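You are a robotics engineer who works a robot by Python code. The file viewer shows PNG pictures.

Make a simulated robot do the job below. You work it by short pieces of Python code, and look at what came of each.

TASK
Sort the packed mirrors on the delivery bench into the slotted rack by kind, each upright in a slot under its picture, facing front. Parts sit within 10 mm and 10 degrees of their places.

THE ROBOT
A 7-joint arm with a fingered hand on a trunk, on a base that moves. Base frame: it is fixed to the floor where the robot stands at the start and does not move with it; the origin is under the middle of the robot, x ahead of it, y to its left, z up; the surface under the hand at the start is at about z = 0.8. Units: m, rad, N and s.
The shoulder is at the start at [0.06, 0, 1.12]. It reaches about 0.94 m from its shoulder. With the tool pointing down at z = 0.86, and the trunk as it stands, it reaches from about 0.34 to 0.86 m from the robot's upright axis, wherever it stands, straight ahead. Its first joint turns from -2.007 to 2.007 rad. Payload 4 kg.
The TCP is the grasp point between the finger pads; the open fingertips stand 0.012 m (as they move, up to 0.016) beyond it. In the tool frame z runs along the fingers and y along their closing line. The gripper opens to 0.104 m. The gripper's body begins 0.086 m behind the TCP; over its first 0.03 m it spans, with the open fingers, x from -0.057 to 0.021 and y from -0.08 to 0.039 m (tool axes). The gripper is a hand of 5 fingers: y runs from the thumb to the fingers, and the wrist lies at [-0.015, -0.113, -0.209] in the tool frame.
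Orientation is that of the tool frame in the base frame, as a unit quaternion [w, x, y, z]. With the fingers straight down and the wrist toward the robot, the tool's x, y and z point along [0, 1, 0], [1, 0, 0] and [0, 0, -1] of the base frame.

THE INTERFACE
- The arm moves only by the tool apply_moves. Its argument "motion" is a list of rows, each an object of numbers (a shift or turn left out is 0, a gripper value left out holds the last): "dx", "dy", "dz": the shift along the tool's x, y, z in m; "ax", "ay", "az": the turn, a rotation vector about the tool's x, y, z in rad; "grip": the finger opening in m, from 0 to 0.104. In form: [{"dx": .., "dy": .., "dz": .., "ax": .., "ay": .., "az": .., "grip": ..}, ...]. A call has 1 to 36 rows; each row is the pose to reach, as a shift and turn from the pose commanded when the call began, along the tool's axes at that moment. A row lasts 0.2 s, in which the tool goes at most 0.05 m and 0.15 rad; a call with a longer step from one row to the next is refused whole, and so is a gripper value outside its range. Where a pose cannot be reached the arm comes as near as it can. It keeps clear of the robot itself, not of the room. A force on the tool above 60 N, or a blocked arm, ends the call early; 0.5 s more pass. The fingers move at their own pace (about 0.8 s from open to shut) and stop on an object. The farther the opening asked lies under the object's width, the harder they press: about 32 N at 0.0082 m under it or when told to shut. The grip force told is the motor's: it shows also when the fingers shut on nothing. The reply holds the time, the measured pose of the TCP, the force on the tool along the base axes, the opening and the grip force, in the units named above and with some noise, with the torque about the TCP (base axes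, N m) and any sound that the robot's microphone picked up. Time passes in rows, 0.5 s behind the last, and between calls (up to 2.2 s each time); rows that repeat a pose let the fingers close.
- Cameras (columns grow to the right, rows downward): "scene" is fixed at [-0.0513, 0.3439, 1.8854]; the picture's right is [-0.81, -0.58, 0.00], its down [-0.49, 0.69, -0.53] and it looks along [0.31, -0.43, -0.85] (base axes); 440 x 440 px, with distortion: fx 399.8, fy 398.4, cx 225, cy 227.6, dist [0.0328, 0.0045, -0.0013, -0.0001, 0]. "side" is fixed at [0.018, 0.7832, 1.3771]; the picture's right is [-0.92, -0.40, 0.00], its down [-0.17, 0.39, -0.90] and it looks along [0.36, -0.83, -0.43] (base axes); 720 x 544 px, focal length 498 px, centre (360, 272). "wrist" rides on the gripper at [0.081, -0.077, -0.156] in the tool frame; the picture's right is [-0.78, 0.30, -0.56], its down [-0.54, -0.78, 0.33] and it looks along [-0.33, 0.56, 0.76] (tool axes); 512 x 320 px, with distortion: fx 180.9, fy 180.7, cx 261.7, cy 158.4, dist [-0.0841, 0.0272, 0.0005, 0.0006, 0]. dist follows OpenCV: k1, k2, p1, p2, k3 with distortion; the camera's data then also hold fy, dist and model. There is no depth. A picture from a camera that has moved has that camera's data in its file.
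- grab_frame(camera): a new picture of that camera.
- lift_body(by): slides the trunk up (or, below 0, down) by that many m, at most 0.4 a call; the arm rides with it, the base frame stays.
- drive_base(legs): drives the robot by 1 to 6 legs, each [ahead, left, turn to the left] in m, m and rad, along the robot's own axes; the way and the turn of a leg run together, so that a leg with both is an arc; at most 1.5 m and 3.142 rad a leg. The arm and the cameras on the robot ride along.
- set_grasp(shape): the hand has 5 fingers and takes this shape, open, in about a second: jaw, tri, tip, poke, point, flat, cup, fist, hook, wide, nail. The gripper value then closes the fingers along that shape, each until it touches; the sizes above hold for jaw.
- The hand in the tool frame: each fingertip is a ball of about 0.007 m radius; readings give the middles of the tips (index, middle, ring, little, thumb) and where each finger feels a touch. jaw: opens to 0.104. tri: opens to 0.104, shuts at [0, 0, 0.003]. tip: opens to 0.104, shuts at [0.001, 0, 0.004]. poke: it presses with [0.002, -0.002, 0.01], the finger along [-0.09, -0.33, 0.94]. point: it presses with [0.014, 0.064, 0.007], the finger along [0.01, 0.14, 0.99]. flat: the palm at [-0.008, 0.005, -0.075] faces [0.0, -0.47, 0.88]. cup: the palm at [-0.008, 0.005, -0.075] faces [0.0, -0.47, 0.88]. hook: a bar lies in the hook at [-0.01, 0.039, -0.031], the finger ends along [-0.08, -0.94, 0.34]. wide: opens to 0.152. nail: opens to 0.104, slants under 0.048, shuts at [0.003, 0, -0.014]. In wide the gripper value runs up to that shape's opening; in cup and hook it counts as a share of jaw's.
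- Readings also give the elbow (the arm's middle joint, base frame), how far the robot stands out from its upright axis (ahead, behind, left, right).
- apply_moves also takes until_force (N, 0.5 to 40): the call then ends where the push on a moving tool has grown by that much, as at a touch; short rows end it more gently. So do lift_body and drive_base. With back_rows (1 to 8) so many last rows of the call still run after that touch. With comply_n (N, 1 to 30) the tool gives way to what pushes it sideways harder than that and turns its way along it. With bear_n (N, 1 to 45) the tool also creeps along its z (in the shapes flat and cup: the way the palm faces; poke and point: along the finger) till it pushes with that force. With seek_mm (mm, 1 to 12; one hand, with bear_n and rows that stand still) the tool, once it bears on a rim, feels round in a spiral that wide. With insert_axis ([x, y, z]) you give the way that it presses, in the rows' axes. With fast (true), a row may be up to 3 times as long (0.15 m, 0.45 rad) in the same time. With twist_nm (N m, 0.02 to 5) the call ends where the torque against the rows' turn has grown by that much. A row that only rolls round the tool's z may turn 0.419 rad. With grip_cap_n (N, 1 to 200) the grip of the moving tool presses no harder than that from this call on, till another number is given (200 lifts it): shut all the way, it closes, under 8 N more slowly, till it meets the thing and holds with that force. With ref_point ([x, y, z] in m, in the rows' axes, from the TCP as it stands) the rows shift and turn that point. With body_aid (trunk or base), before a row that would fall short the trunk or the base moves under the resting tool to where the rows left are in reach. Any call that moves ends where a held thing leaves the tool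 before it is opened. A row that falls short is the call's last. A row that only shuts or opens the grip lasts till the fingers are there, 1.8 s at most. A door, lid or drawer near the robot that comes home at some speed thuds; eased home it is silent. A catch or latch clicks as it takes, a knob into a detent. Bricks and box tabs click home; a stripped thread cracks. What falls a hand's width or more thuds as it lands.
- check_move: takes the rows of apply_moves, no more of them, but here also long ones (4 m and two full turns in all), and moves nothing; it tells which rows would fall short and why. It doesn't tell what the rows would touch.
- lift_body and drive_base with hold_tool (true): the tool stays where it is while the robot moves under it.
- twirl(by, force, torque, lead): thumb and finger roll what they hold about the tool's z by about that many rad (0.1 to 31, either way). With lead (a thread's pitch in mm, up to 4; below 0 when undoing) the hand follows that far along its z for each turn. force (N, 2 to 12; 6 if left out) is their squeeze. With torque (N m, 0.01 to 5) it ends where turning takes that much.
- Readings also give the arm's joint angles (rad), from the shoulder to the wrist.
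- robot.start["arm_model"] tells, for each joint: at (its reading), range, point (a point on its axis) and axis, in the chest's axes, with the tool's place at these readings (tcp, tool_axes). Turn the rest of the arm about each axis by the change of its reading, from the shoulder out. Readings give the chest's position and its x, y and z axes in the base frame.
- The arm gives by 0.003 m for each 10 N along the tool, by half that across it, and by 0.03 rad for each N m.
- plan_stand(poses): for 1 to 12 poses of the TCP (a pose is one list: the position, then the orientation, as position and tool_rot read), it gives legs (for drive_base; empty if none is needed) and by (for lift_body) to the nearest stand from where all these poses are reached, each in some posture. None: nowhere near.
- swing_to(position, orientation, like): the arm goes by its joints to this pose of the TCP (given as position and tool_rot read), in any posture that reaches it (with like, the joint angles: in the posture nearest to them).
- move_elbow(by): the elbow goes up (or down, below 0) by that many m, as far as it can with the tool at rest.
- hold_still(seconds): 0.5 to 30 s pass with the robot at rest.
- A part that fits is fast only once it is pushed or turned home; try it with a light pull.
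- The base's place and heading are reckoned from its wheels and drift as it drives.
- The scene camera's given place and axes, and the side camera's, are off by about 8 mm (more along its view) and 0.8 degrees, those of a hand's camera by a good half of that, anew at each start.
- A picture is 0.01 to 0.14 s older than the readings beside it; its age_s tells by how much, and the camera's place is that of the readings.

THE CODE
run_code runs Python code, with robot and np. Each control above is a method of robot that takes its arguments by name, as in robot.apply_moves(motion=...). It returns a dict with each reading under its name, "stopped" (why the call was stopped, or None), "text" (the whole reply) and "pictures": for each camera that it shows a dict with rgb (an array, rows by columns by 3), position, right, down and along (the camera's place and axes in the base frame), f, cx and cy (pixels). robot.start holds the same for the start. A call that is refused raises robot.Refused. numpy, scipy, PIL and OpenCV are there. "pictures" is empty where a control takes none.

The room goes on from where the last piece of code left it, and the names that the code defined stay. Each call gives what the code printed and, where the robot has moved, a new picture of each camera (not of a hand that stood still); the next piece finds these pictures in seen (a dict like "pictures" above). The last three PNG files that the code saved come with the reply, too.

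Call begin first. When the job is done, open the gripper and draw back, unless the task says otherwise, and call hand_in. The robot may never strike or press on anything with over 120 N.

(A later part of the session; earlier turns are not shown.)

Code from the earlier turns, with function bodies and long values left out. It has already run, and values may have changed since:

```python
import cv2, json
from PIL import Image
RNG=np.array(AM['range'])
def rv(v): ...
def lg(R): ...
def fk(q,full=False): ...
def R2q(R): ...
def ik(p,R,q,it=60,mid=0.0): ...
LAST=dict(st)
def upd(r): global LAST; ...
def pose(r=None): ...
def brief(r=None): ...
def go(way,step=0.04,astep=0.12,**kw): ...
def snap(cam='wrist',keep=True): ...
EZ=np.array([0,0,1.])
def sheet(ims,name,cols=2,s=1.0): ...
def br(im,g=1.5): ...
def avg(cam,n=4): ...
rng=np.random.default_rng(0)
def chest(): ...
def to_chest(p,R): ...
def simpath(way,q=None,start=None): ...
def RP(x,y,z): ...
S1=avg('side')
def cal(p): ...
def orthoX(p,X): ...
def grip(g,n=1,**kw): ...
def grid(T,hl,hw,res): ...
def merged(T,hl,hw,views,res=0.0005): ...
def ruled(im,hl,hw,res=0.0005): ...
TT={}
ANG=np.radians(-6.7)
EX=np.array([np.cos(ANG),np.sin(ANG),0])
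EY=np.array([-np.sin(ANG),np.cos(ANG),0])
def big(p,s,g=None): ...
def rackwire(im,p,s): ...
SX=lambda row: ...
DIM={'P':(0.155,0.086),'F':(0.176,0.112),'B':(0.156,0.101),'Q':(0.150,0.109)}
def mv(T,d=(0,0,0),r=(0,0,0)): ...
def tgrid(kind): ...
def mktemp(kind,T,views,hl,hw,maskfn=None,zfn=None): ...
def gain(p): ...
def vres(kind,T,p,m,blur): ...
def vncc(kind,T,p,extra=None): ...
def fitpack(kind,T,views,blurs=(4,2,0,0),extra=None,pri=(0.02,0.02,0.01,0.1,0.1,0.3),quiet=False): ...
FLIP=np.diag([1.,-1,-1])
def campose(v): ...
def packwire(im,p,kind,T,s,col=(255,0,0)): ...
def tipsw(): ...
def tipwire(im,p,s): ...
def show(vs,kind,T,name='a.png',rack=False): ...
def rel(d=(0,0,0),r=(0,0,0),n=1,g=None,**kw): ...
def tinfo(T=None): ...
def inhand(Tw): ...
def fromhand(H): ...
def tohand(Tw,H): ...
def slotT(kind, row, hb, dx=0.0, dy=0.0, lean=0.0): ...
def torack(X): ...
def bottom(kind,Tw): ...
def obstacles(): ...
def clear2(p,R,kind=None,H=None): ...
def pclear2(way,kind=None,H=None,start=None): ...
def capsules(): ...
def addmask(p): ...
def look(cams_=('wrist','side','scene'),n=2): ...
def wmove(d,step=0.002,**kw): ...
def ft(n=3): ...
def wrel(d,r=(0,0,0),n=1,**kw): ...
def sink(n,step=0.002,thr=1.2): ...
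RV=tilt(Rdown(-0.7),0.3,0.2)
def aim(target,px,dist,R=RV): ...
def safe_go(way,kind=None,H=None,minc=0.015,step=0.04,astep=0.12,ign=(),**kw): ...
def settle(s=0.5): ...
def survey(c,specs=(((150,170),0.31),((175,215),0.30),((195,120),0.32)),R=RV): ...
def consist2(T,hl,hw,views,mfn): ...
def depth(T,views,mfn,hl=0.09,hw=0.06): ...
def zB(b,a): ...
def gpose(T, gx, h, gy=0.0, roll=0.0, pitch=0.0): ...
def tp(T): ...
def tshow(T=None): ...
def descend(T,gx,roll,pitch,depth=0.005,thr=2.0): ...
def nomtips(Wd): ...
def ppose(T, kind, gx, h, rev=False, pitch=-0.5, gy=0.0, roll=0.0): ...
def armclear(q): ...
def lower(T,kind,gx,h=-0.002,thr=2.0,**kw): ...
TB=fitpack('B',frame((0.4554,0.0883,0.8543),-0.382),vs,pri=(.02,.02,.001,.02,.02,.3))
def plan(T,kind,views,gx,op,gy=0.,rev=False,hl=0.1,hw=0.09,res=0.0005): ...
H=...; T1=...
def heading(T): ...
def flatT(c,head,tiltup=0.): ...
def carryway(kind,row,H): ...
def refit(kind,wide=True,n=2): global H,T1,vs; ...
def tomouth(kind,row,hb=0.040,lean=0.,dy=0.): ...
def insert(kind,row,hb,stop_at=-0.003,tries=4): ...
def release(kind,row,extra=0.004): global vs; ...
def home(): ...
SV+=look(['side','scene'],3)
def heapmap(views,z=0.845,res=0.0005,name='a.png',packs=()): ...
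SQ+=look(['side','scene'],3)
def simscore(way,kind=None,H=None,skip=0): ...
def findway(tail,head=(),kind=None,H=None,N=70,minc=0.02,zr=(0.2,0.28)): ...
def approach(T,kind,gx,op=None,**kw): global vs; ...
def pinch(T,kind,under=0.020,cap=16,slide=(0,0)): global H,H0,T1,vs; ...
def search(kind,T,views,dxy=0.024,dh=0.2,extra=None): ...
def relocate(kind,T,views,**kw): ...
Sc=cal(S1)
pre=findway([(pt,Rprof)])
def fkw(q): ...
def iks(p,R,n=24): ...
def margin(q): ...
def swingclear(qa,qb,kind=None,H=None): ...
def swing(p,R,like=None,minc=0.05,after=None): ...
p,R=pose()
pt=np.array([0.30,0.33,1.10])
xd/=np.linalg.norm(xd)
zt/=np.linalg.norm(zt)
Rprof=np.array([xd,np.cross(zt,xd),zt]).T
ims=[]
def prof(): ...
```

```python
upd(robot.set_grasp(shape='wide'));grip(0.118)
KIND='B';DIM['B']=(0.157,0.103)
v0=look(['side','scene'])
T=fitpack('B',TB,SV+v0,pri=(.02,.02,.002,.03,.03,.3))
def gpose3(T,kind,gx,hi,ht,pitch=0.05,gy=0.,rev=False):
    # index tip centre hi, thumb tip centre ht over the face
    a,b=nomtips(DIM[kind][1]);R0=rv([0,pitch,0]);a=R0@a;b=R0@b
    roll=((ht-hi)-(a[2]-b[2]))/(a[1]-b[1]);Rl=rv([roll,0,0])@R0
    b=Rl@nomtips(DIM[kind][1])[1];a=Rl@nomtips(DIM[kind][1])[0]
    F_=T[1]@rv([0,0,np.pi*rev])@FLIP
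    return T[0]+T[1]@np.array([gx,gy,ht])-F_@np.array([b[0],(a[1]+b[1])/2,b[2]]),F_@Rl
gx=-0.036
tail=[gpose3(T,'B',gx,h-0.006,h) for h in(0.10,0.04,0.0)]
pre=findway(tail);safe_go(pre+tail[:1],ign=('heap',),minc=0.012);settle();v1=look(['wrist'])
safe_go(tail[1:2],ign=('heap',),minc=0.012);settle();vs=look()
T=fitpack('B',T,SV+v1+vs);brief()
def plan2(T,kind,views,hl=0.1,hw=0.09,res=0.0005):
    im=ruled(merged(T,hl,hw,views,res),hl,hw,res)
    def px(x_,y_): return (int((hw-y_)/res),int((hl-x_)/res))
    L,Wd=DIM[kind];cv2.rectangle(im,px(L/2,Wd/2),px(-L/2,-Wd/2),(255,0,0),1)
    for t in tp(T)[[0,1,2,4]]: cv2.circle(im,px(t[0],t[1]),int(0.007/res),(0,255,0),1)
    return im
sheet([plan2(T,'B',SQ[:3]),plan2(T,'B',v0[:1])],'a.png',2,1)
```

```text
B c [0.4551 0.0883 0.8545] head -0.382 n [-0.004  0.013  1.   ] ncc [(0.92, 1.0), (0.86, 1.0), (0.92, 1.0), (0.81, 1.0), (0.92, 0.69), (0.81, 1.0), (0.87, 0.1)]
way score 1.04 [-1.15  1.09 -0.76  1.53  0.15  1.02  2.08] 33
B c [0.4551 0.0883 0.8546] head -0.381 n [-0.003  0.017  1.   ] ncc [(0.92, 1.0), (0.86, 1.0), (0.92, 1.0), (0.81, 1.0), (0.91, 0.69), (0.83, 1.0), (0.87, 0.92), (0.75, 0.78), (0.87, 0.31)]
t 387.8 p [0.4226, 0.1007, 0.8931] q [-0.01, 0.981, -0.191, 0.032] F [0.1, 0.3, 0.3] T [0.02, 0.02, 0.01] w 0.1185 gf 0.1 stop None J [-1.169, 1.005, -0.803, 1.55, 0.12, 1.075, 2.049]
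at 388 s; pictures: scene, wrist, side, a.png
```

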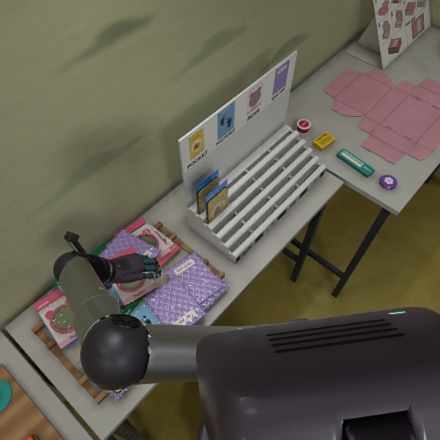

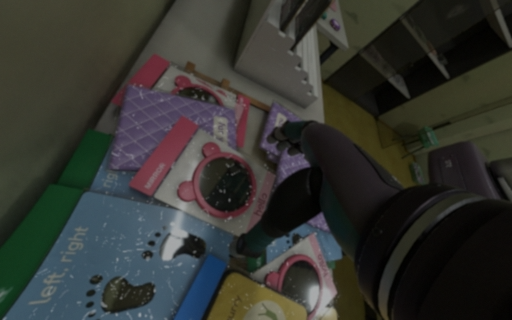

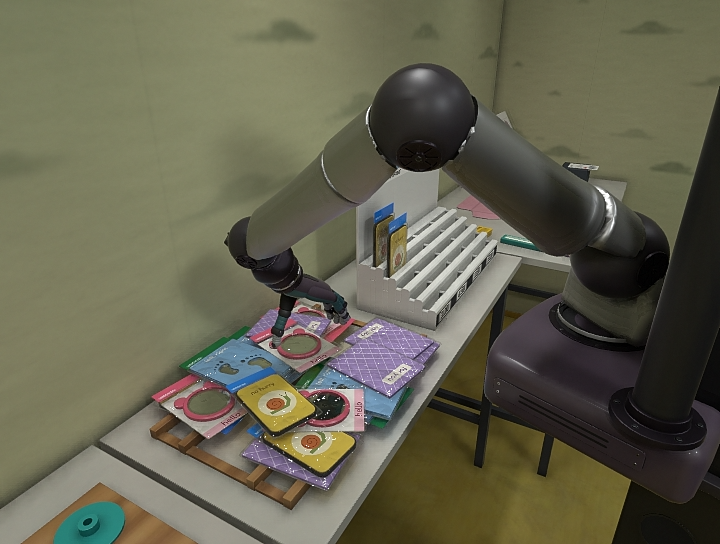

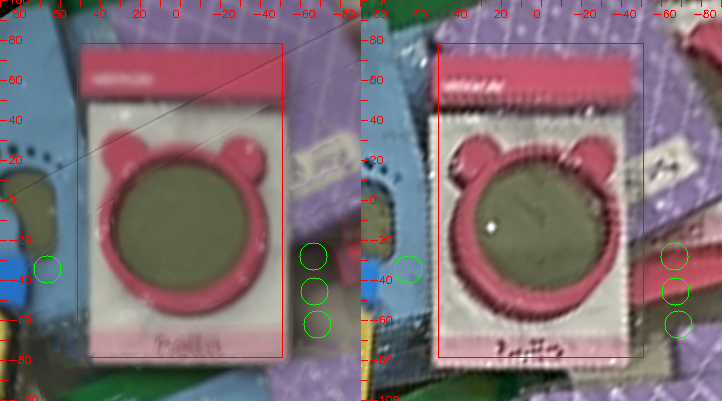

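```python
def lower3(T,kind,gx,dd=0.006,ht=-0.002,thr=2.0,**kw):
    go([gpose3(T,kind,gx,0.008,0.008+dd,**kw)],step=0.012,astep=0.06);settle()
    r=go([gpose3(T,kind,gx,ht-dd,ht,**kw)],step=0.001,until_force=thr);settle();print('touch' if r['stopped'] else 'free',end=' ');tshow(T)
grip(0.110)
lower3(T,'B',-0.038)
ok=pinch(T,'B',under=0.012,cap=12)
if ok: show(vs[:2],'B',T1)
```

```text
free w0.1110 g0.0 Fz0.9 i 61.8,1.1 | m 62.0,2.3 | r 61.9,-0.8 | t -63.7,-0.2 >0.6,7.1 h[-7.1 -9.2 -7.1 -1. ]
w0.0944 g12.4 Fz4.0 i 53.3,2.8 >-5.5,-3.0 | m 52.8,4.2 >-4.6,-0.1 | r 52.6,0.0 >-6.0,0.5 | t -61.3,1.5 >7.3,-2.7 h[-6.9 -9.1 -5.8 -1.6]
in hand: centre [38.9  3.  -0.6] rot [-0.038 -0.049 -0.002]
w0.0940 g12.2 Fz1.4 i 53.3,2.8 >-4.9,-1.9 | m 52.8,4.2 >-4.5,-0.1 | r 52.6,0.0 >-5.9,0.5 | t -60.1,0.9 >5.8,-0.6 
w0.0934 g10.4 Fz-0.7 i 53.3,2.8 >-5.2,0.0 | m 52.8,4.2 >-5.0,-1.2 | r 53.2,0.3 >-5.8,-1.2 | t -60.1,0.9 >5.4,-0.2 
w0.0974 g11.8 Fz-0.7 i 53.3,2.8 >-5.0,-2.0 | m 52.8,4.2 >-4.7,0.0 | r 53.2,0.3 >-5.5,-1.1 | t -59.3,2.0 >4.6,-1.9 
w0.0976 g12.2 Fz-0.8 i 52.1,2.8 >-4.5,-1.2 | m 53.1,3.3 >-5.2,0.7 | r 51.8,0.7 >-5.0,-0.5 | t -59.9,0.2 >6.0,-0.1 
ncc [(0.81, 0.84), (0.72, 0.71), (0.8, 0.42)] H [41.1 -4.1  0.6] [-0.062 -0.053  0.024] bot [112.1 269.7  78.4] [-0.26   1.558 -0.193] g 12.2
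at 404 s; pictures: scene, wrist, side, a.png
```

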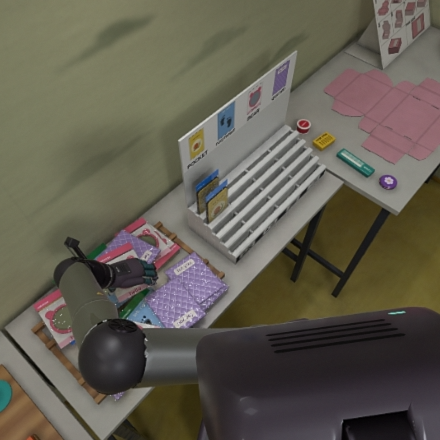

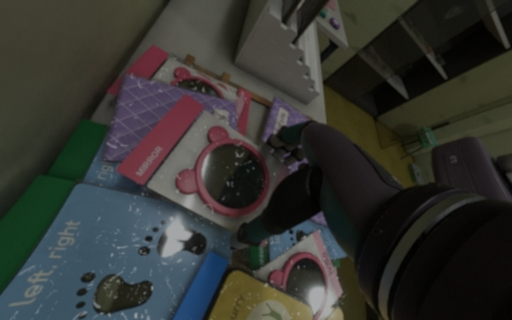

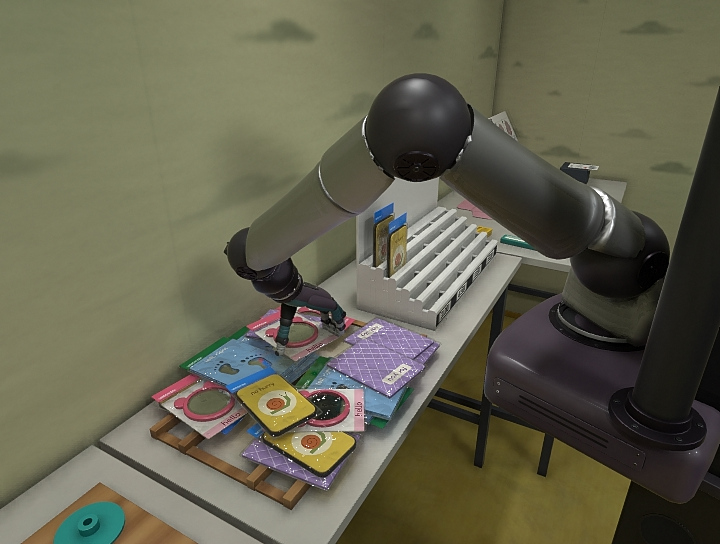

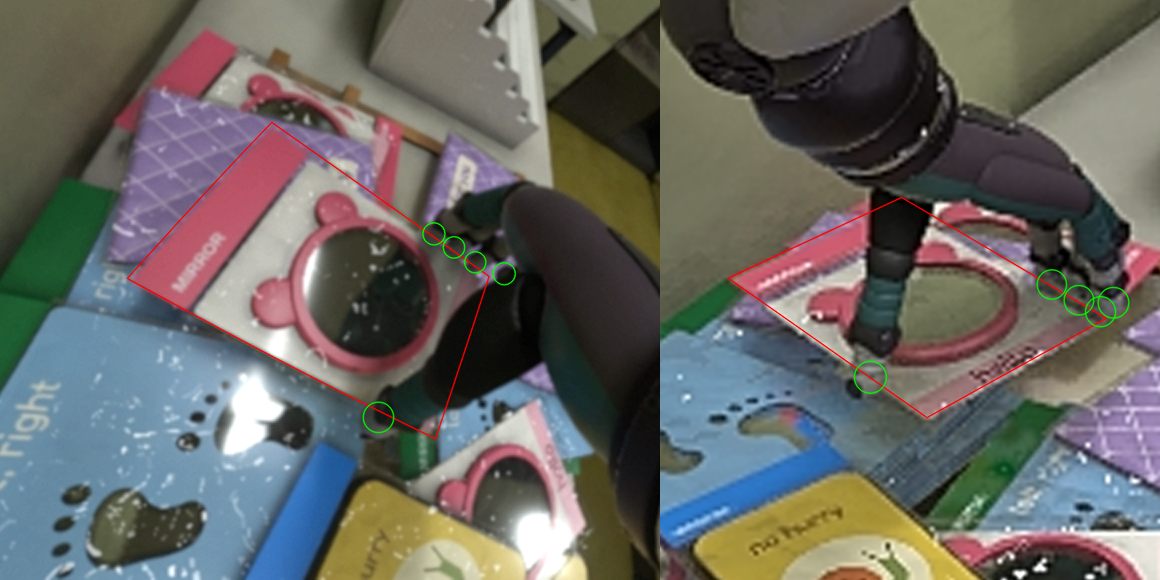

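```python
def setdown(kind,xr,yr,zface,head=0.,thr=1.5,hover=0.025):
    Tt=flatT(RP(xr,yr,zface-0.8),ANG+head)
    safe_go([tohand(mv(Tt,(0,0,hover)),H)],kind,H,ign=('heap',),minc=0.01,step=0.015,astep=0.06);settle()
    go([tohand(mv(Tt,(0,0,0.013)),H)],step=0.006)
    r=go([tohand(mv(Tt,(0,0,-0.001)),H)],step=0.001,until_force=thr);settle()
    print('down at',((fromhand(H)[0][2]-zface)*1000).round(1),end=' ');tshow()
    wrel(EZ*0.0015);grip(DIM[kind][1]+0.008);settle();wrel(EZ*0.045,n=3);settle()
    return Tt
Tt=setdown('B',0.115,0.245,0.8542)
vs=look();T=relocate('B',Tt,vs,dxy=0.012,dh=0.1);print(torack(T[0]))
gx=0.022
go([gpose3(T,'B',gx,0.03,0.036)],step=0.02);settle();v1=look();T=fitpack('B',T,vs+v1)
sheet([plan2(T,'B',vs[:1]),plan2(T,'B',v1[1:2])],'a.png',2,1)
```

```text
down at 8.9 w0.0846 g1.3 Fz1.2 i 42.0,4.1 | m 45.8,4.5 | r 51.0,0.9 | t -48.5,3.4 >0.6,7.8 
B c [0.3886 0.1113 0.8544] head -0.124 n [-0.006  0.016  1.   ] ncc [(0.85, 0.94), (0.82, 0.95), (0.68, 0.17)]
[0.1163 0.2576 0.0544]
B c [0.3885 0.1117 0.8546] head -0.124 n [-0.007  0.013  1.   ] ncc [(0.83, 0.94), (0.82, 0.95), (0.68, 0.17), (0.83, 0.67), (0.79, 0.89), (0.76, 0.48)]
at 415 s; pictures: scene, wrist, side, a.png
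```

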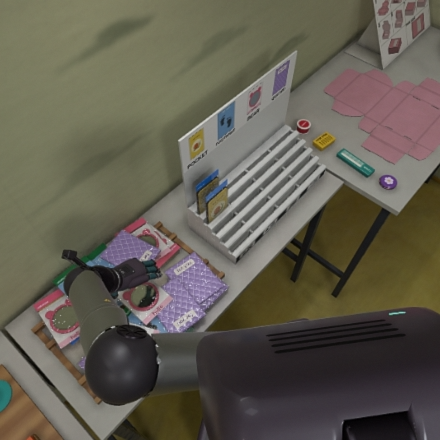

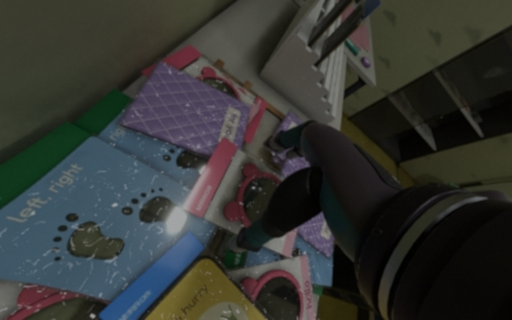

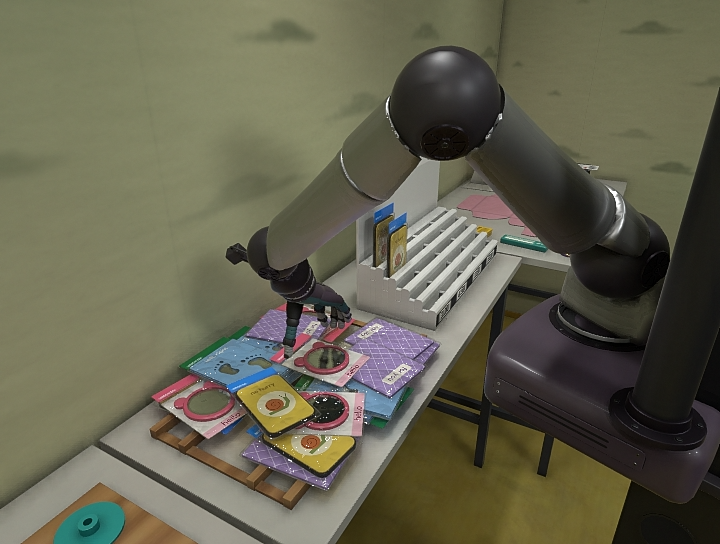

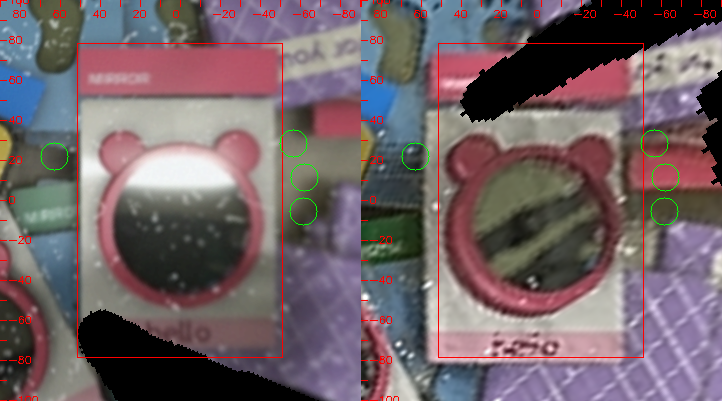

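```python
def handfit(kind,H):
    # in-hand pose from the wrist camera alone, free of the pose readings' noise
    v=snap('wrist',False);p,R=campose(v);v=addmask(cal(v))
    Tw=fitpack(kind,(p+R@H[0],R@H[1]),[v],blurs=(1.5,0,0),pri=(.005,.005,.005,.1,.1,.1),quiet=True)
    return R.T@(Tw[0]-p),R.T@Tw[1]
def depths(kind,Hh):
    a,b=nomtips(DIM[kind][1]-0.004);P_=np.array([a,a+[-0.017,0,0.001],a+[-0.033,0,-0.0035],b])
    return ((P_-Hh[0])@Hh[1][:,2]*1000).round(1)
grip(0.114)
lower3(T,'B',gx,dd=0.0,ht=-0.007)
ok=pinch(T,'B',under=0.010,cap=12)
Hh=H
for i in range(5):
    Hh=handfit('B',Hh);print(depths('B',Hh),lg(Hh[1]@FLIP).round(3),end=' ');tshow();settle(6.0)
```

```text
free w0.1109 g0.0 Fz0.0 i 60.1,1.9 | m 64.4,1.7 | r 64.9,-2.0 | t -65.4,-1.5 h[-5.6 -6.3 -3.4 -4.4]
w0.0938 g9.7 Fz2.0 i 55.4,4.1 >-6.3,-7.2 | m 55.2,4.5 >-6.6,-0.9 | r 55.7,0.5 >-5.3,-0.5 | t -59.1,1.4 >5.2,-6.2 h[-7.6 -8.9 -5.8 -6.5]
in hand: centre [-22.5   1.2  -5.6] rot [ 0.011 -0.053 -0.007]
w0.0997 g9.7 Fz-0.2 i 54.5,3.7 >-5.8,-6.8 | m 55.2,4.5 >-6.4,-1.2 | r 55.2,1.1 >-6.9,-1.1 | t -61.5,0.4 >8.0,-4.6 
w0.0979 g11.0 Fz-0.4 i 54.6,3.3 >-5.9,-3.4 | m 54.1,4.1 >-5.4,0.1 | r 54.4,1.1 >-5.5,0.4 | t -59.6,1.3 >7.0,-3.5 
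w0.0976 g5.2 Fz5.0 i 52.0,3.0 >-6.3,-1.7 | m 52.9,3.9 >-5.8,1.2 | r 55.4,0.4 | t -58.7,2.3 >3.5,4.3 
w0.0923 g0.0 Fz-0.1 i 53.9,3.8 | m 52.9,3.9 | r 54.2,0.3 | t -54.0,3.4 
ncc [(0.36, 0.61), (-0.01, 0.77), (-0.08, 0.43)] H [-19.3  14.2   7.6] [ 0.108 -0.113 -0.006] bot [ 40.3 243.5  64.6] [ 0.061  1.623 -0.069] g 0.2
[27.2 23.2 24.7  9.2] [ 0.169 -0.176 -0.035] w0.0923 g0.2 Fz0.2 i 53.9,3.8 | m 52.9,3.9 | r 54.2,0.3 | t -54.0,3.4 
[34.6 29.3 29.4  9.2] [ 0.235 -0.259 -0.039] w0.0923 g0.0 Fz0.0 i 53.9,3.8 | m 52.9,3.9 | r 54.2,0.3 | t -54.0,3.4 
[39.2 32.4 31.   6.4] [ 0.303 -0.35  -0.04 ] w0.0923 g0.0 Fz0.1 i 53.9,3.8 | m 52.9,3.9 | r 54.2,0.3 | t -54.0,3.4 
[43.3 35.1 32.   5.8] [ 0.348 -0.449 -0.035] w0.0923 g0.0 Fz0.0 i 53.9,3.8 | m 52.9,3.9 | r 54.2,0.3 | t -54.0,3.4 
[44.8 36.5 33.4  7.3] [ 0.348 -0.453 -0.035] w0.0923 g0.1 Fz-0.0 i 53.9,3.8 | m 52.9,3.9 | r 54.2,0.3 | t -54.0,3.4
at 461 s; pictures: scene, wrist, side
```

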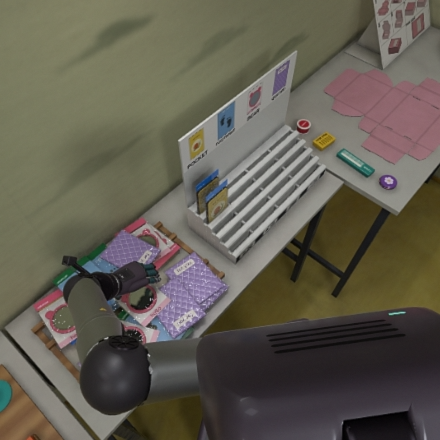

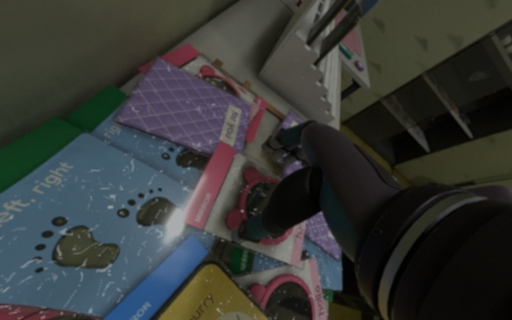

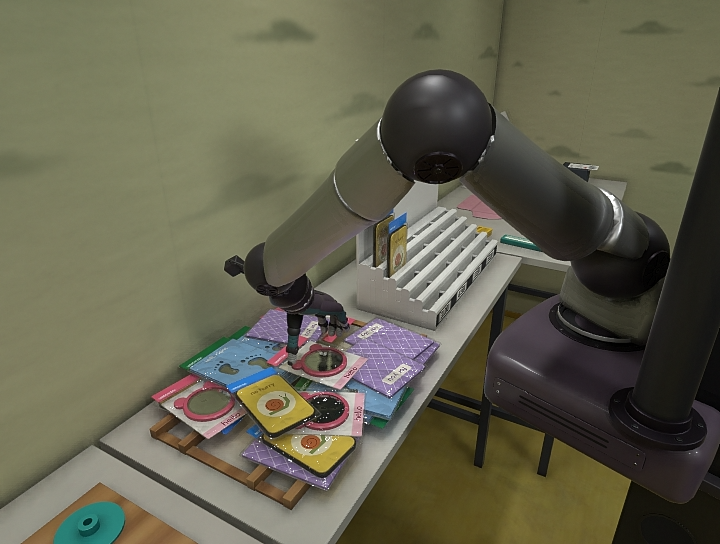

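```python
wrel(EZ*0.05,n=3);upd(robot.set_grasp(shape='jaw'));grip(0.05);settle();vs=look()
T=relocate('B',T,vs,dxy=0.024,dh=0.1);print(torack(T[0]))
def presspose(T,h,yaw=0.,c=(0,0)):
    # index, middle and thumb tips level; h = gap between the tips and the face
    R=T[1]@rv([0,0,yaw])@FLIP@rv([-0.012,0,0])
    return T[0]+T[1]@np.array([c[0],c[1],h])-R@np.array([0,0,0.0115]),R
def press(T,F=3.0,**kw):
    go([presspose(T,0.006,**kw)],step=0.015,astep=0.08);settle()
    F0=ft(2)[0]
    r=go([presspose(T,-0.006,**kw)],step=0.001,until_force=1.5)
    for i in range(8):
        f=ft(1)[0][2]-F0[2]
        if f>F-0.5: break
        wrel(-EZ*0.0005)
    print('press',round(f,1),[int(t is not None) for t in (LAST.get('touch') or [None]*5)],end=' ')
press(T,3.0);pa,Ra=pose();Ha=(Ra.T@(T[0]-pa),Ra.T@T[1])
wrel(-EY*0.02,n=10);settle();print(ft(1)[0])
vs=look();T2=fitpack('B',mv(T,(0,-0.01,0)),vs,pri=(.02,.02,.002,.03,.03,.3));print(torack(T2[0])-torack(T[0]))
wrel((0,0,0),EZ*0.3,n=10);settle();print(ft(2))
vs=look();T3=fitpack('B',mv(T2,(0,0,0),(0,0,0.15)),vs,blurs=(6,4,2,0),pri=(.02,.02,.002,.03,.03,.3));print(torack(T3[0])-torack(T2[0]),heading(T3)-heading(T2))
```

```text
B c [0.3895 0.1207 0.8545] head -0.102 n [-0.006  0.01   1.   ] ncc [(0.75, 0.83), (0.81, 1.0), (0.78, 0.58)]
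[0.1161 0.2671 0.0545]
press 6.0 [0, 0, 0, 0, 1] [0.2075 0.5479 2.92  ]
B c [0.3893 0.1203 0.8546] head -0.108 n [-0.004  0.018  1.   ] ncc [(0.71, 0.83), (0.74, 0.89), (0.86, 0.38)]
[-0.0001 -0.0004  0.0001]
(array([-0.0683,  0.581 ,  4.605 ]), array([ 0.1688,  0.0198, -0.01  ]))
B c [0.3894 0.1208 0.8544] head -0.104 n [-0.005  0.011  1.   ] ncc [(0.76, 0.85), (0.81, 0.91), (0.84, 0.31)]
[ 0.      0.0005 -0.0002] 0.0042107644509089825
at 482 s; pictures: scene, wrist, side
```

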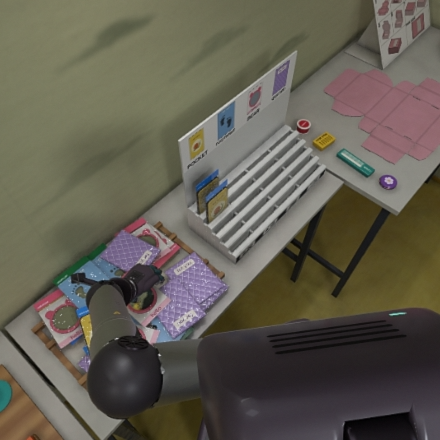

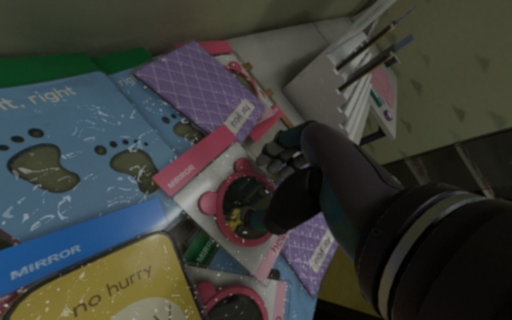

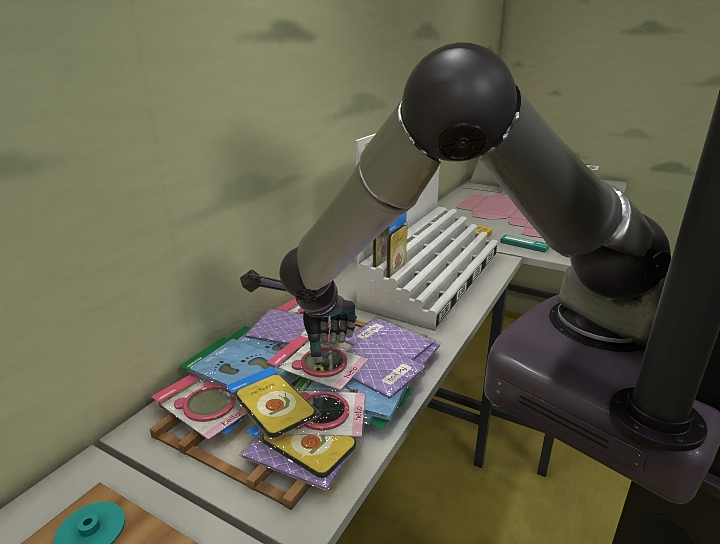

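```python
wrel(EZ*0.08,n=4);TB1=T3
upd(robot.set_grasp(shape='tip'))
acc=[]
for g in (0.104,0.081,0.098,0.081,0.098,0.081):
    grip(g);settle()
    if g==0.081: acc.append(LAST['fingertips'])
print(np.mean(acc,0))
TIPN=np.mean(acc,0)
_nom=nomtips
def nomtips(Wd):
    if LAST['shape']=='tip': return np.array([TIPN[0,0],Wd/2+0.005,TIPN[0,2]]),np.array([TIPN[4,0],-Wd/2-0.005,TIPN[4,2]])
    return _nom(Wd)
KIND='P';v0=look(['side','scene'])
T=fitpack('P',TT['P2'],v0[:1]+SQ[:3],pri=(.02,.02,.002,.03,.03,.3));gx=0.015
nv=approach(T,'P',gx,op=0.096,pitch=-0.5);T=fitpack('P',T,v0[:1]+nv);brief()
sheet([plan2(T,'P',nv[:1]),plan2(T,'P',v0[:1])],'a.png',2,1)
```

```text
[[-0.0002  0.0483  0.0036]
 [-0.0089 -0.0041 -0.0476]
 [-0.0253 -0.0067 -0.0551]
 [-0.0366 -0.008  -0.0617]
 [-0.0004 -0.0485  0.0029]]
P c [0.4102 0.2459 0.8525] head -0.507 n [0.008 0.007 1.   ] ncc [(0.84, 1.0), (0.91, 0.18), (0.92, 0.83), (0, 0)]
Traceback (most recent call last):
  File "code73", line 16, in <module>
    nv=approach(T,'P',gx,op=0.096,pitch=-0.5);T=fitpack('P',T,v0[:1]+nv);brief()
  File "code61", line 39, in approach
    pre=findway(tail)
  File "code61", line 34, in findway
    raise RuntimeError('no way')
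RuntimeError: no way
at 498 s; pictures: scene, wrist, side
```

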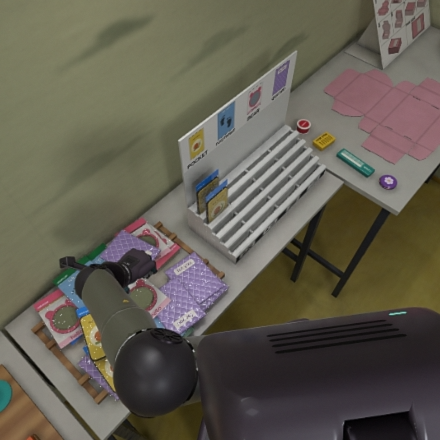

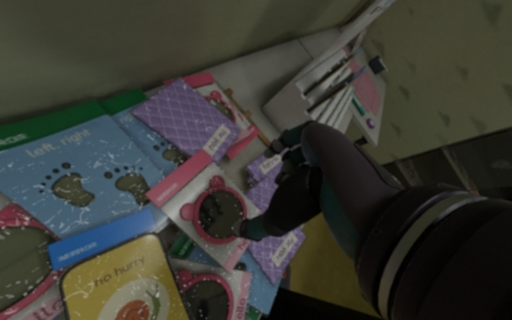

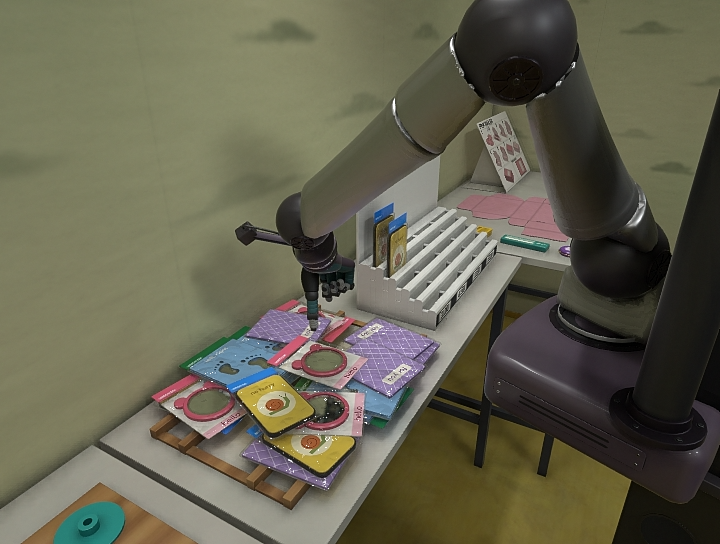

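```python
tail=[ppose(T,'P',gx,h,pitch=-0.3) for h in(0.10,0.04,0.0)];print(pclear2(tail),simpath(tail))
nv=approach(T,'P',gx,op=0.094,pitch=-0.3);T=fitpack('P',T,v0[:1]+nv);brief()
sheet([plan2(T,'P',nv[:1]),plan2(T,'P',v0[:1])],'a.png',2,1)
```

```text
{'heap': (-0.012, 2), 'wall': (0.036, 2), 'rail5': (0.186, 0), 'P4': (0.187, 0)} (array([-1.0742,  1.2864, -0.6735,  0.9658,  0.3294,  1.6956,  2.1045]), np.float64(4.007839613220682e-05), np.float64(0.06612130057938626), np.float64(0.1662047094399206))
way score 0.85 [-1.07  1.28 -0.66  0.97  0.32  1.69  2.11] 68
P c [0.4084 0.2477 0.8548] head -0.523 n [ 0.01  -0.007  1.   ] ncc [(0.83, 1.0), (0.88, 0.94), (0.91, 0.75), (0.84, 0.96), (0, 0)]
t 503.6 p [0.4219, 0.2403, 0.8967] q [-0.029, 0.956, -0.25, -0.149] F [0.0, -0.4, 0.0] T [-0.02, 0.0, -0.05] w 0.093 gf 0.0 stop None J [-1.087, 1.196, -0.667, 1.007, 0.284, 1.735, 2.101]
at 504 s; pictures: scene, wrist, side, a.png
```

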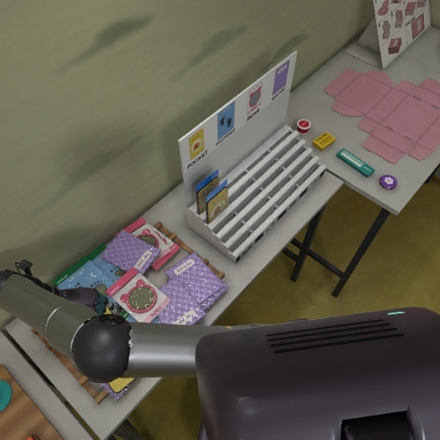

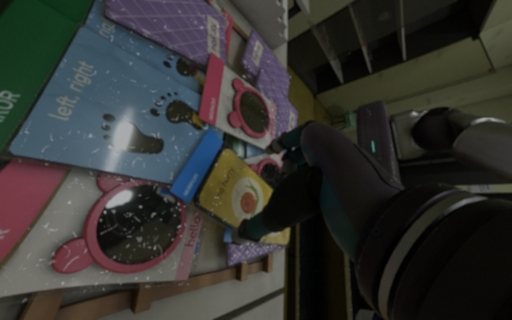

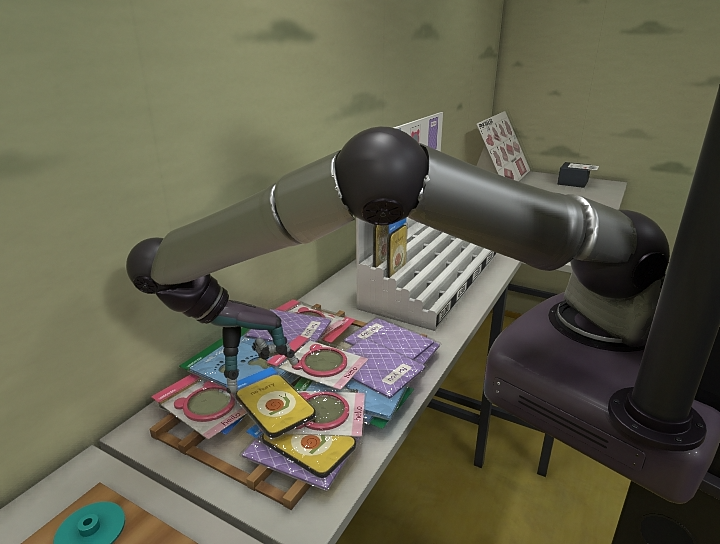

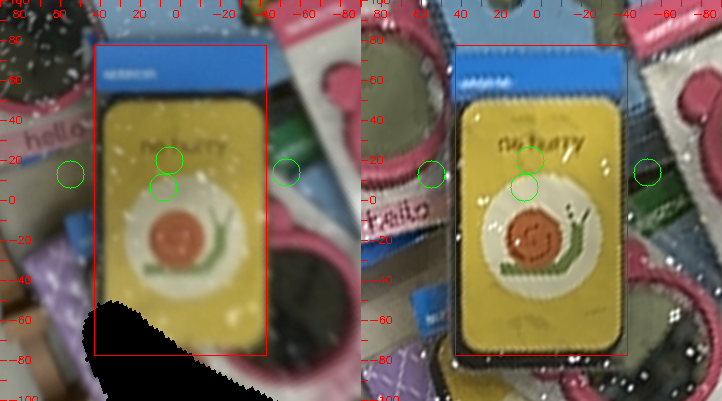

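```python
gx=0.008
lower(T,'P',gx,h=-0.003,pitch=-0.3)
ok=pinch(T,'P',under=0.012,cap=18)
if ok: settle(3);refit('P');show(vs[:2],'P',T1)
```

```text
free w0.0931 g0.1 Fz0.1 i 53.5,4.1 | m -3.8,-47.3 | r -6.6,-55.1 | t -54.6,2.9 h[-3.8 47.2 59.3 -4. ]
w0.0818 g17.9 Fz1.2 i 46.4,4.3 >-2.5,-1.0 | m -2.7,-58.4 | r -3.8,-64.8 | t -46.8,2.9 >4.2,-0.3 h[-4.  58.1 68.9 -4. ]
in hand: centre [-10.    0.6   2.8] rot [ 0.012  0.297 -0.003]
w0.0818 g18.3 Fz-0.4 i 46.4,4.3 >-3.3,-1.1 | m -2.7,-58.4 | r -4.7,-66.3 | t -46.8,2.9 >4.1,-0.8 
w0.0818 g18.0 Fz-0.5 i 46.4,4.3 >-1.9,-1.2 | m -2.7,-58.4 | r -4.7,-66.3 | t -46.8,2.9 >4.1,-0.4 
w0.0818 g18.0 Fz-0.9 i 46.4,4.3 >-2.0,-1.0 | m -2.7,-58.4 | r -4.7,-66.3 | t -46.8,2.9 >3.5,-0.6 
w0.0818 g18.4 Fz-0.6 i 46.4,4.3 >-1.9,-0.9 | m -2.7,-58.4 | r -4.7,-66.3 | t -46.8,2.9 >3.7,-0.9 
ncc [(0.78, 0.61), (0.72, 0.86), (0, 0)] H [-8.9  0.6  4.5] [0.006 0.358 0.005] bot [ 49.6 427.6  75. ] [-0.332  1.498 -0.312] g 17.9
ncc [(0.78, 0.61), (0.72, 0.86), (0, 0)] H [-8.9  0.6  4.5] [0.006 0.357 0.005] bot [ 49.7 427.6  75. ] [-0.333  1.499 -0.312] g 18.3
at 521 s; pictures: scene, wrist, side, a.png
```

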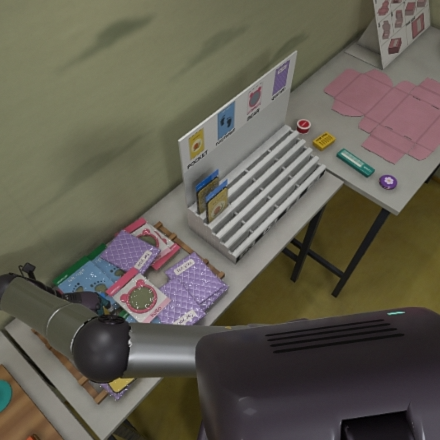

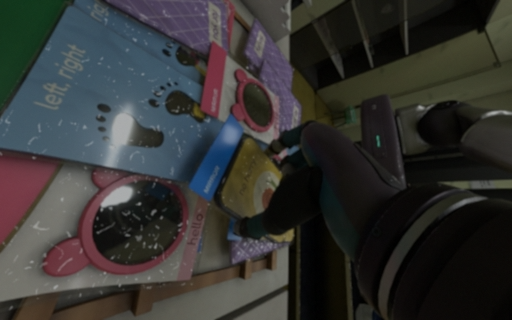

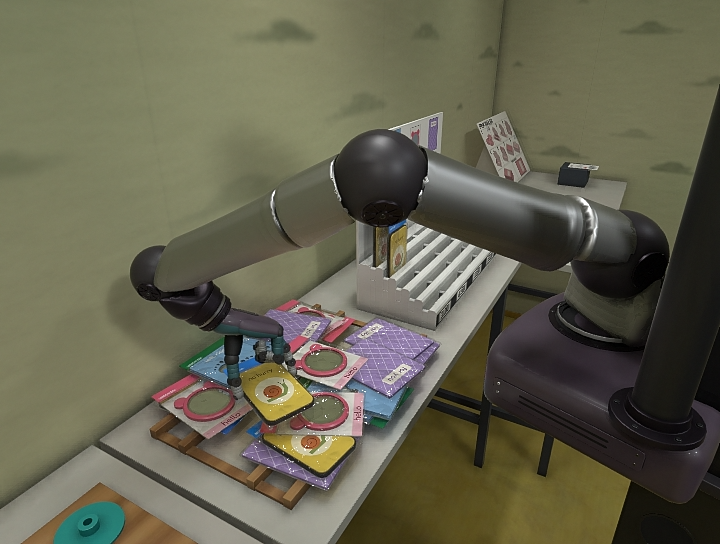

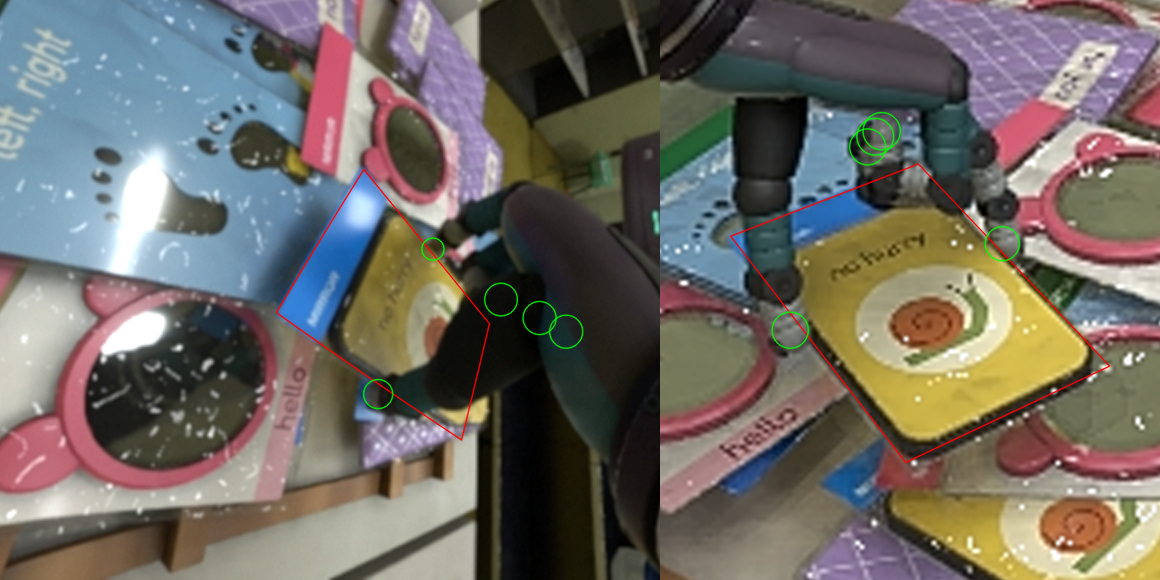

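```python
def carry(kind,row):
    Tw=fromhand(H)
    head=[tohand((Tw[0]+EZ*max(0.0,0.96-Tw[0][2])-EX*0.02*(torack(Tw[0])[0]>0.1),Tw[1]),H)]
    tail=carryway(kind,row,H)[-3:]+[tohand(slotT(kind,row,0.0),H)]
    pre=findway(tail,head,kind,H,zr=(0.22,0.3))
    safe_go(pre+tail[:1],kind,H,ign=('heap',),step=0.03,astep=0.1);d=refit(kind);assert d<0.2
    safe_go(carryway(kind,row,H)[-2:],kind,H,minc=0.008,step=0.03,astep=0.1);refit(kind)
carry('P',3);hb=tomouth('P',3);r=insert('P',3,hb);tshow()
if r is True: Tq=release('P',3);show(vs[:2],'P',Tq)
```

```text
way score 0.73 [-0.6   1.23 -0.83  2.37  0.23 -1.23  2.21] 56
ncc [(0.8, 0.61), (0.76, 0.81), (0.78, 0.48)] H [-7.4 -0.5  3.1] [ 0.027  0.35  -0.002] bot [ 60.8 -20.4 191.9] [0.02  0.178 0.003] g 18.5
ncc [(0.8, 0.62), (0.7, 0.78), (0.65, 0.71)] H [-7.1 -1.2  4.2] [ 0.034  0.32  -0.003] bot [ 69.7 -55.5 111.7] [ 0.01   0.034 -0.009] g 17.8
ncc [(0.79, 0.62), (0.67, 0.73), (0.65, 0.72)] H [-8.1 -1.3  4.5] [0.043 0.306 0.008] bot [ 82.5 -53.7 103.3] [ 0.008  0.013 -0.009] g 18.3
ncc [(0.8, 0.62), (0.65, 0.64), (0.65, 0.73)] H [-7.6  0.2  3.2] [0.038 0.296 0.006] bot [ 85.2 -57.3  91.5] [-0.004  0.007 -0.001] g 17.3
contact hb -2.5 [ 0.33 -0.17  1.49] lever 1 touch [1, 0, 0, 0, 1]
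[(38, -0.2, 0.0, 0.5), (36, 0.1, 0.3, -0.2), (34, 0.1, -0.4, 0.1), (32, -0.2, -0.1, 0.6), (30, 0.3, 0.5, 0.2), (28, -0.2, -0.3, 0.4), (26, 0.3, -0.1, 0.4), (24, 0.0, -0.0, -0.1), (22, -0.0, -0.5, 0.2), (20, -0.0, 0.2, -0.2), (17, 0.1, -0.3, 0.1), (14, 0.0, 0.4, 0.3), (11, 0.3, 0.1, 0.2), (8, 0.3, 0.2, 0.2), (5, 0.3, -0.0, 0.5), (3, 0.4, 0.1, 0.1), (2, 0.2, -0.3, 0.2), (0, 0.1, 0.3, 0.5), (-1, -0.0, -0.2, 0.2)] seated, dx,dy 0 0
w0.0819 g17.7 Fz0.3 i 47.0,3.9 >-4.0,-1.0 | m -2.7,-58.4 | r -4.7,-66.3 | t -47.9,3.8 >5.1,-1.4 
w0.0915 g0.1 Fz0.3 i 52.0,3.8 | m -4.0,-46.8 | r -6.5,-56.5 | t -52.8,2.9 
PLACED P 3 err mm [-0.6  0.4 -2. ] deg [ 0.1  1.3 -0.8] [(0.87, 0.64), (0.68, 0.61), (0.7, 0.72)]
at 562 s; pictures: scene, wrist, side, a.png
```

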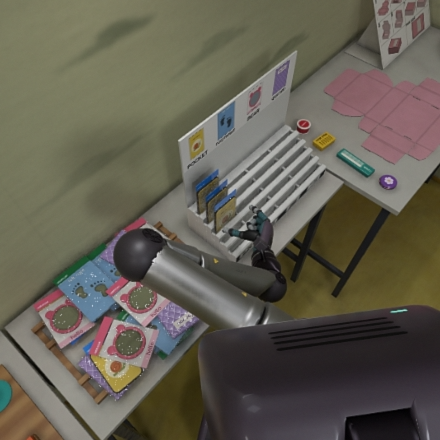

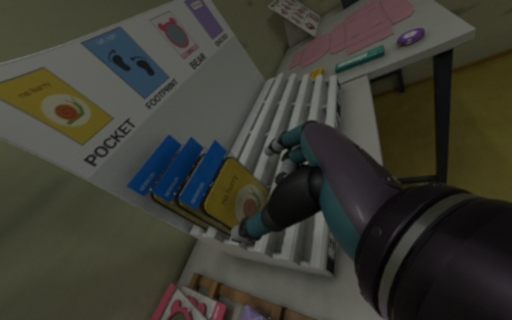

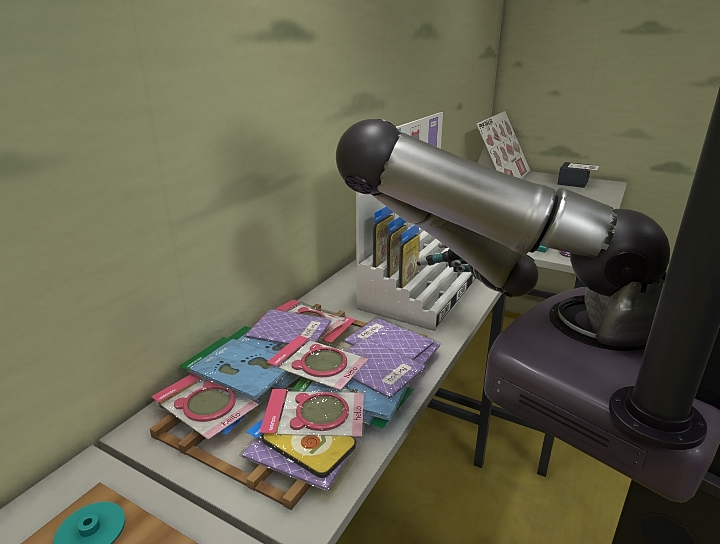

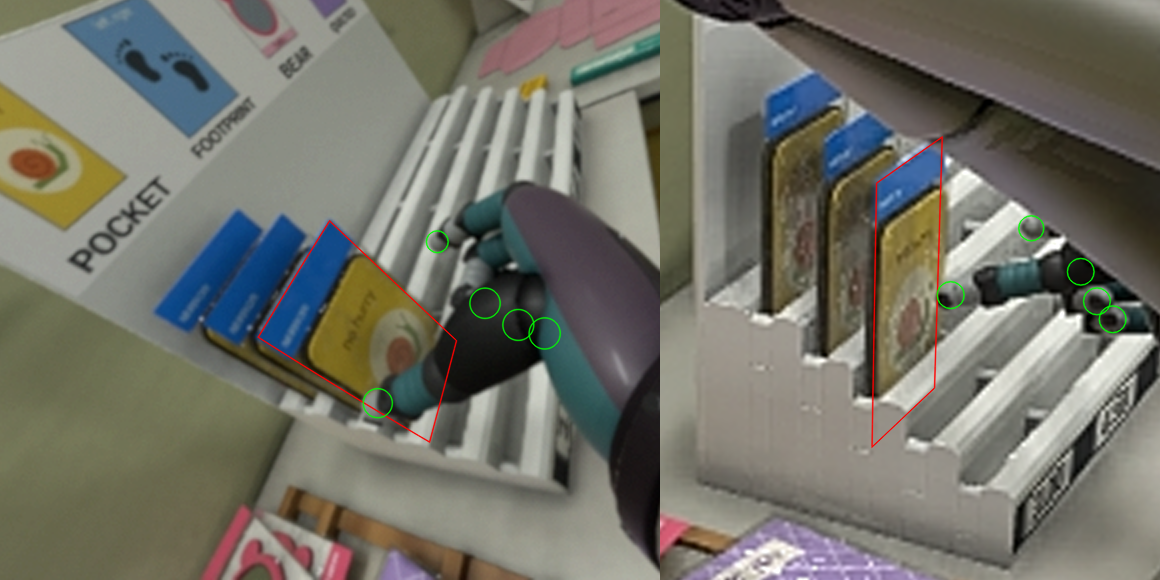

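```python
def home():
    p,R=pose();b=torack(p)
    head=[(RP(min(b[0],0.07),b[1],max(0.29,b[2])),R)]
    if b[1]<-0.12: head.append((RP(0.07,-0.06,max(0.29,b[2])),R))
    tail=[(RP(0.12,0.2,0.24),RV)]
    safe_go(findway(tail,head)+tail)
    if LAST['elbow'][2]<1.42: upd(robot.move_elbow(by=0.15))
def mapviews(pts=((0.2,0.36),(0.1,0.40),(0.08,0.25),(0.2,0.2))):
    out=[]
    for x_,y_ in pts:
        out+=survey(RP(x_,y_,0.04),specs=(((175,160),0.33),))
    return out+look(['side','scene'],3)
home();MV=mapviews()
def heapmap(views,z=0.842,res=0.0006,name='a.png',packs=(),pts=()):
    T_=(RP(0.14,0.28,z-0.8),rv([0,0,ANG]));hl,hw=0.225,0.27
    X=grid(T_,hl,hw,res);out=np.zeros(X.shape,np.uint8);best=np.zeros(X.shape[:2])
    for p in views:
        im,m=orthoX(p,X);im=br(im,gain(p)*1.1);m=cv2.erode(m,np.ones((15,15)))
        d=p['position']-X;r=np.linalg.norm(d,axis=-1);w=m*(d[...,2]/r)**4*(1 if p['cam']=='wrist' else 0.2)
        out=np.where((w>best)[...,None],im,out);best=np.maximum(best,w)
    out=np.ascontiguousarray(out)
    for v in np.arange(0.05,0.55,0.05):
        i=int((0.55-v)/res);cv2.line(out,(i,0),(i,8),(255,0,0),1);cv2.putText(out,'%d'%round(v*1000),(i-10,20),0,0.4,(255,0,0),1)
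    for v in np.arange(-0.05,0.36,0.05):
        j=int((0.365-v)/res);cv2.line(out,(0,j),(8,j),(255,0,0),1);cv2.putText(out,'%d'%round(v*1000),(10,j+3),0,0.4,(255,0,0),1)
    for k,Tk in packs:
        L,Wd=DIM[k];c=torack(np.array([Tk[0]+Tk[1]@np.array([a*L/2,b*Wd/2,0]) for a,b in[(1,1),(1,-1),(-1,-1),(-1,1)]]))
        cv2.polylines(out,[np.c_[(0.55-c[:,1])/res,(0.365-c[:,0])/res].astype(np.int32)],True,(255,0,0),1)
    for X_ in pts:
        c=torack(X_);cv2.circle(out,(int((0.55-c[1])/res),int((0.365-c[0])/res)),int(0.007/res),(0,255,0),1)
    Image.fromarray(out).save(name)
heapmap(MV)
```

```text
way score 0.67 [-0.7   0.24 -0.5   1.95  0.17  0.59  0.48] 34
{'board': (0.007, 0), 'P5': (0.011, 0), 'P4': (0.021, 0), 'P3': (0.033, 0)} [-0.4046  0.4502 -0.4827  1.9084  0.5864  0.5037 -0.1124] 2.239815568415532e-06 0.0903325981411677 0.5319584982493364 every row is in reach
fingertips at the last pose, as now bent (base frame): [[0.427, -0.077, 0.956], [0.385, -0.068, 1.018], [0.372, -0.08, 1.023], [0.365, -0.09, 1.028], [0.348, -0.015, 0.988]]
skip
at 573 s; pictures: scene, wrist, side, a.png
```

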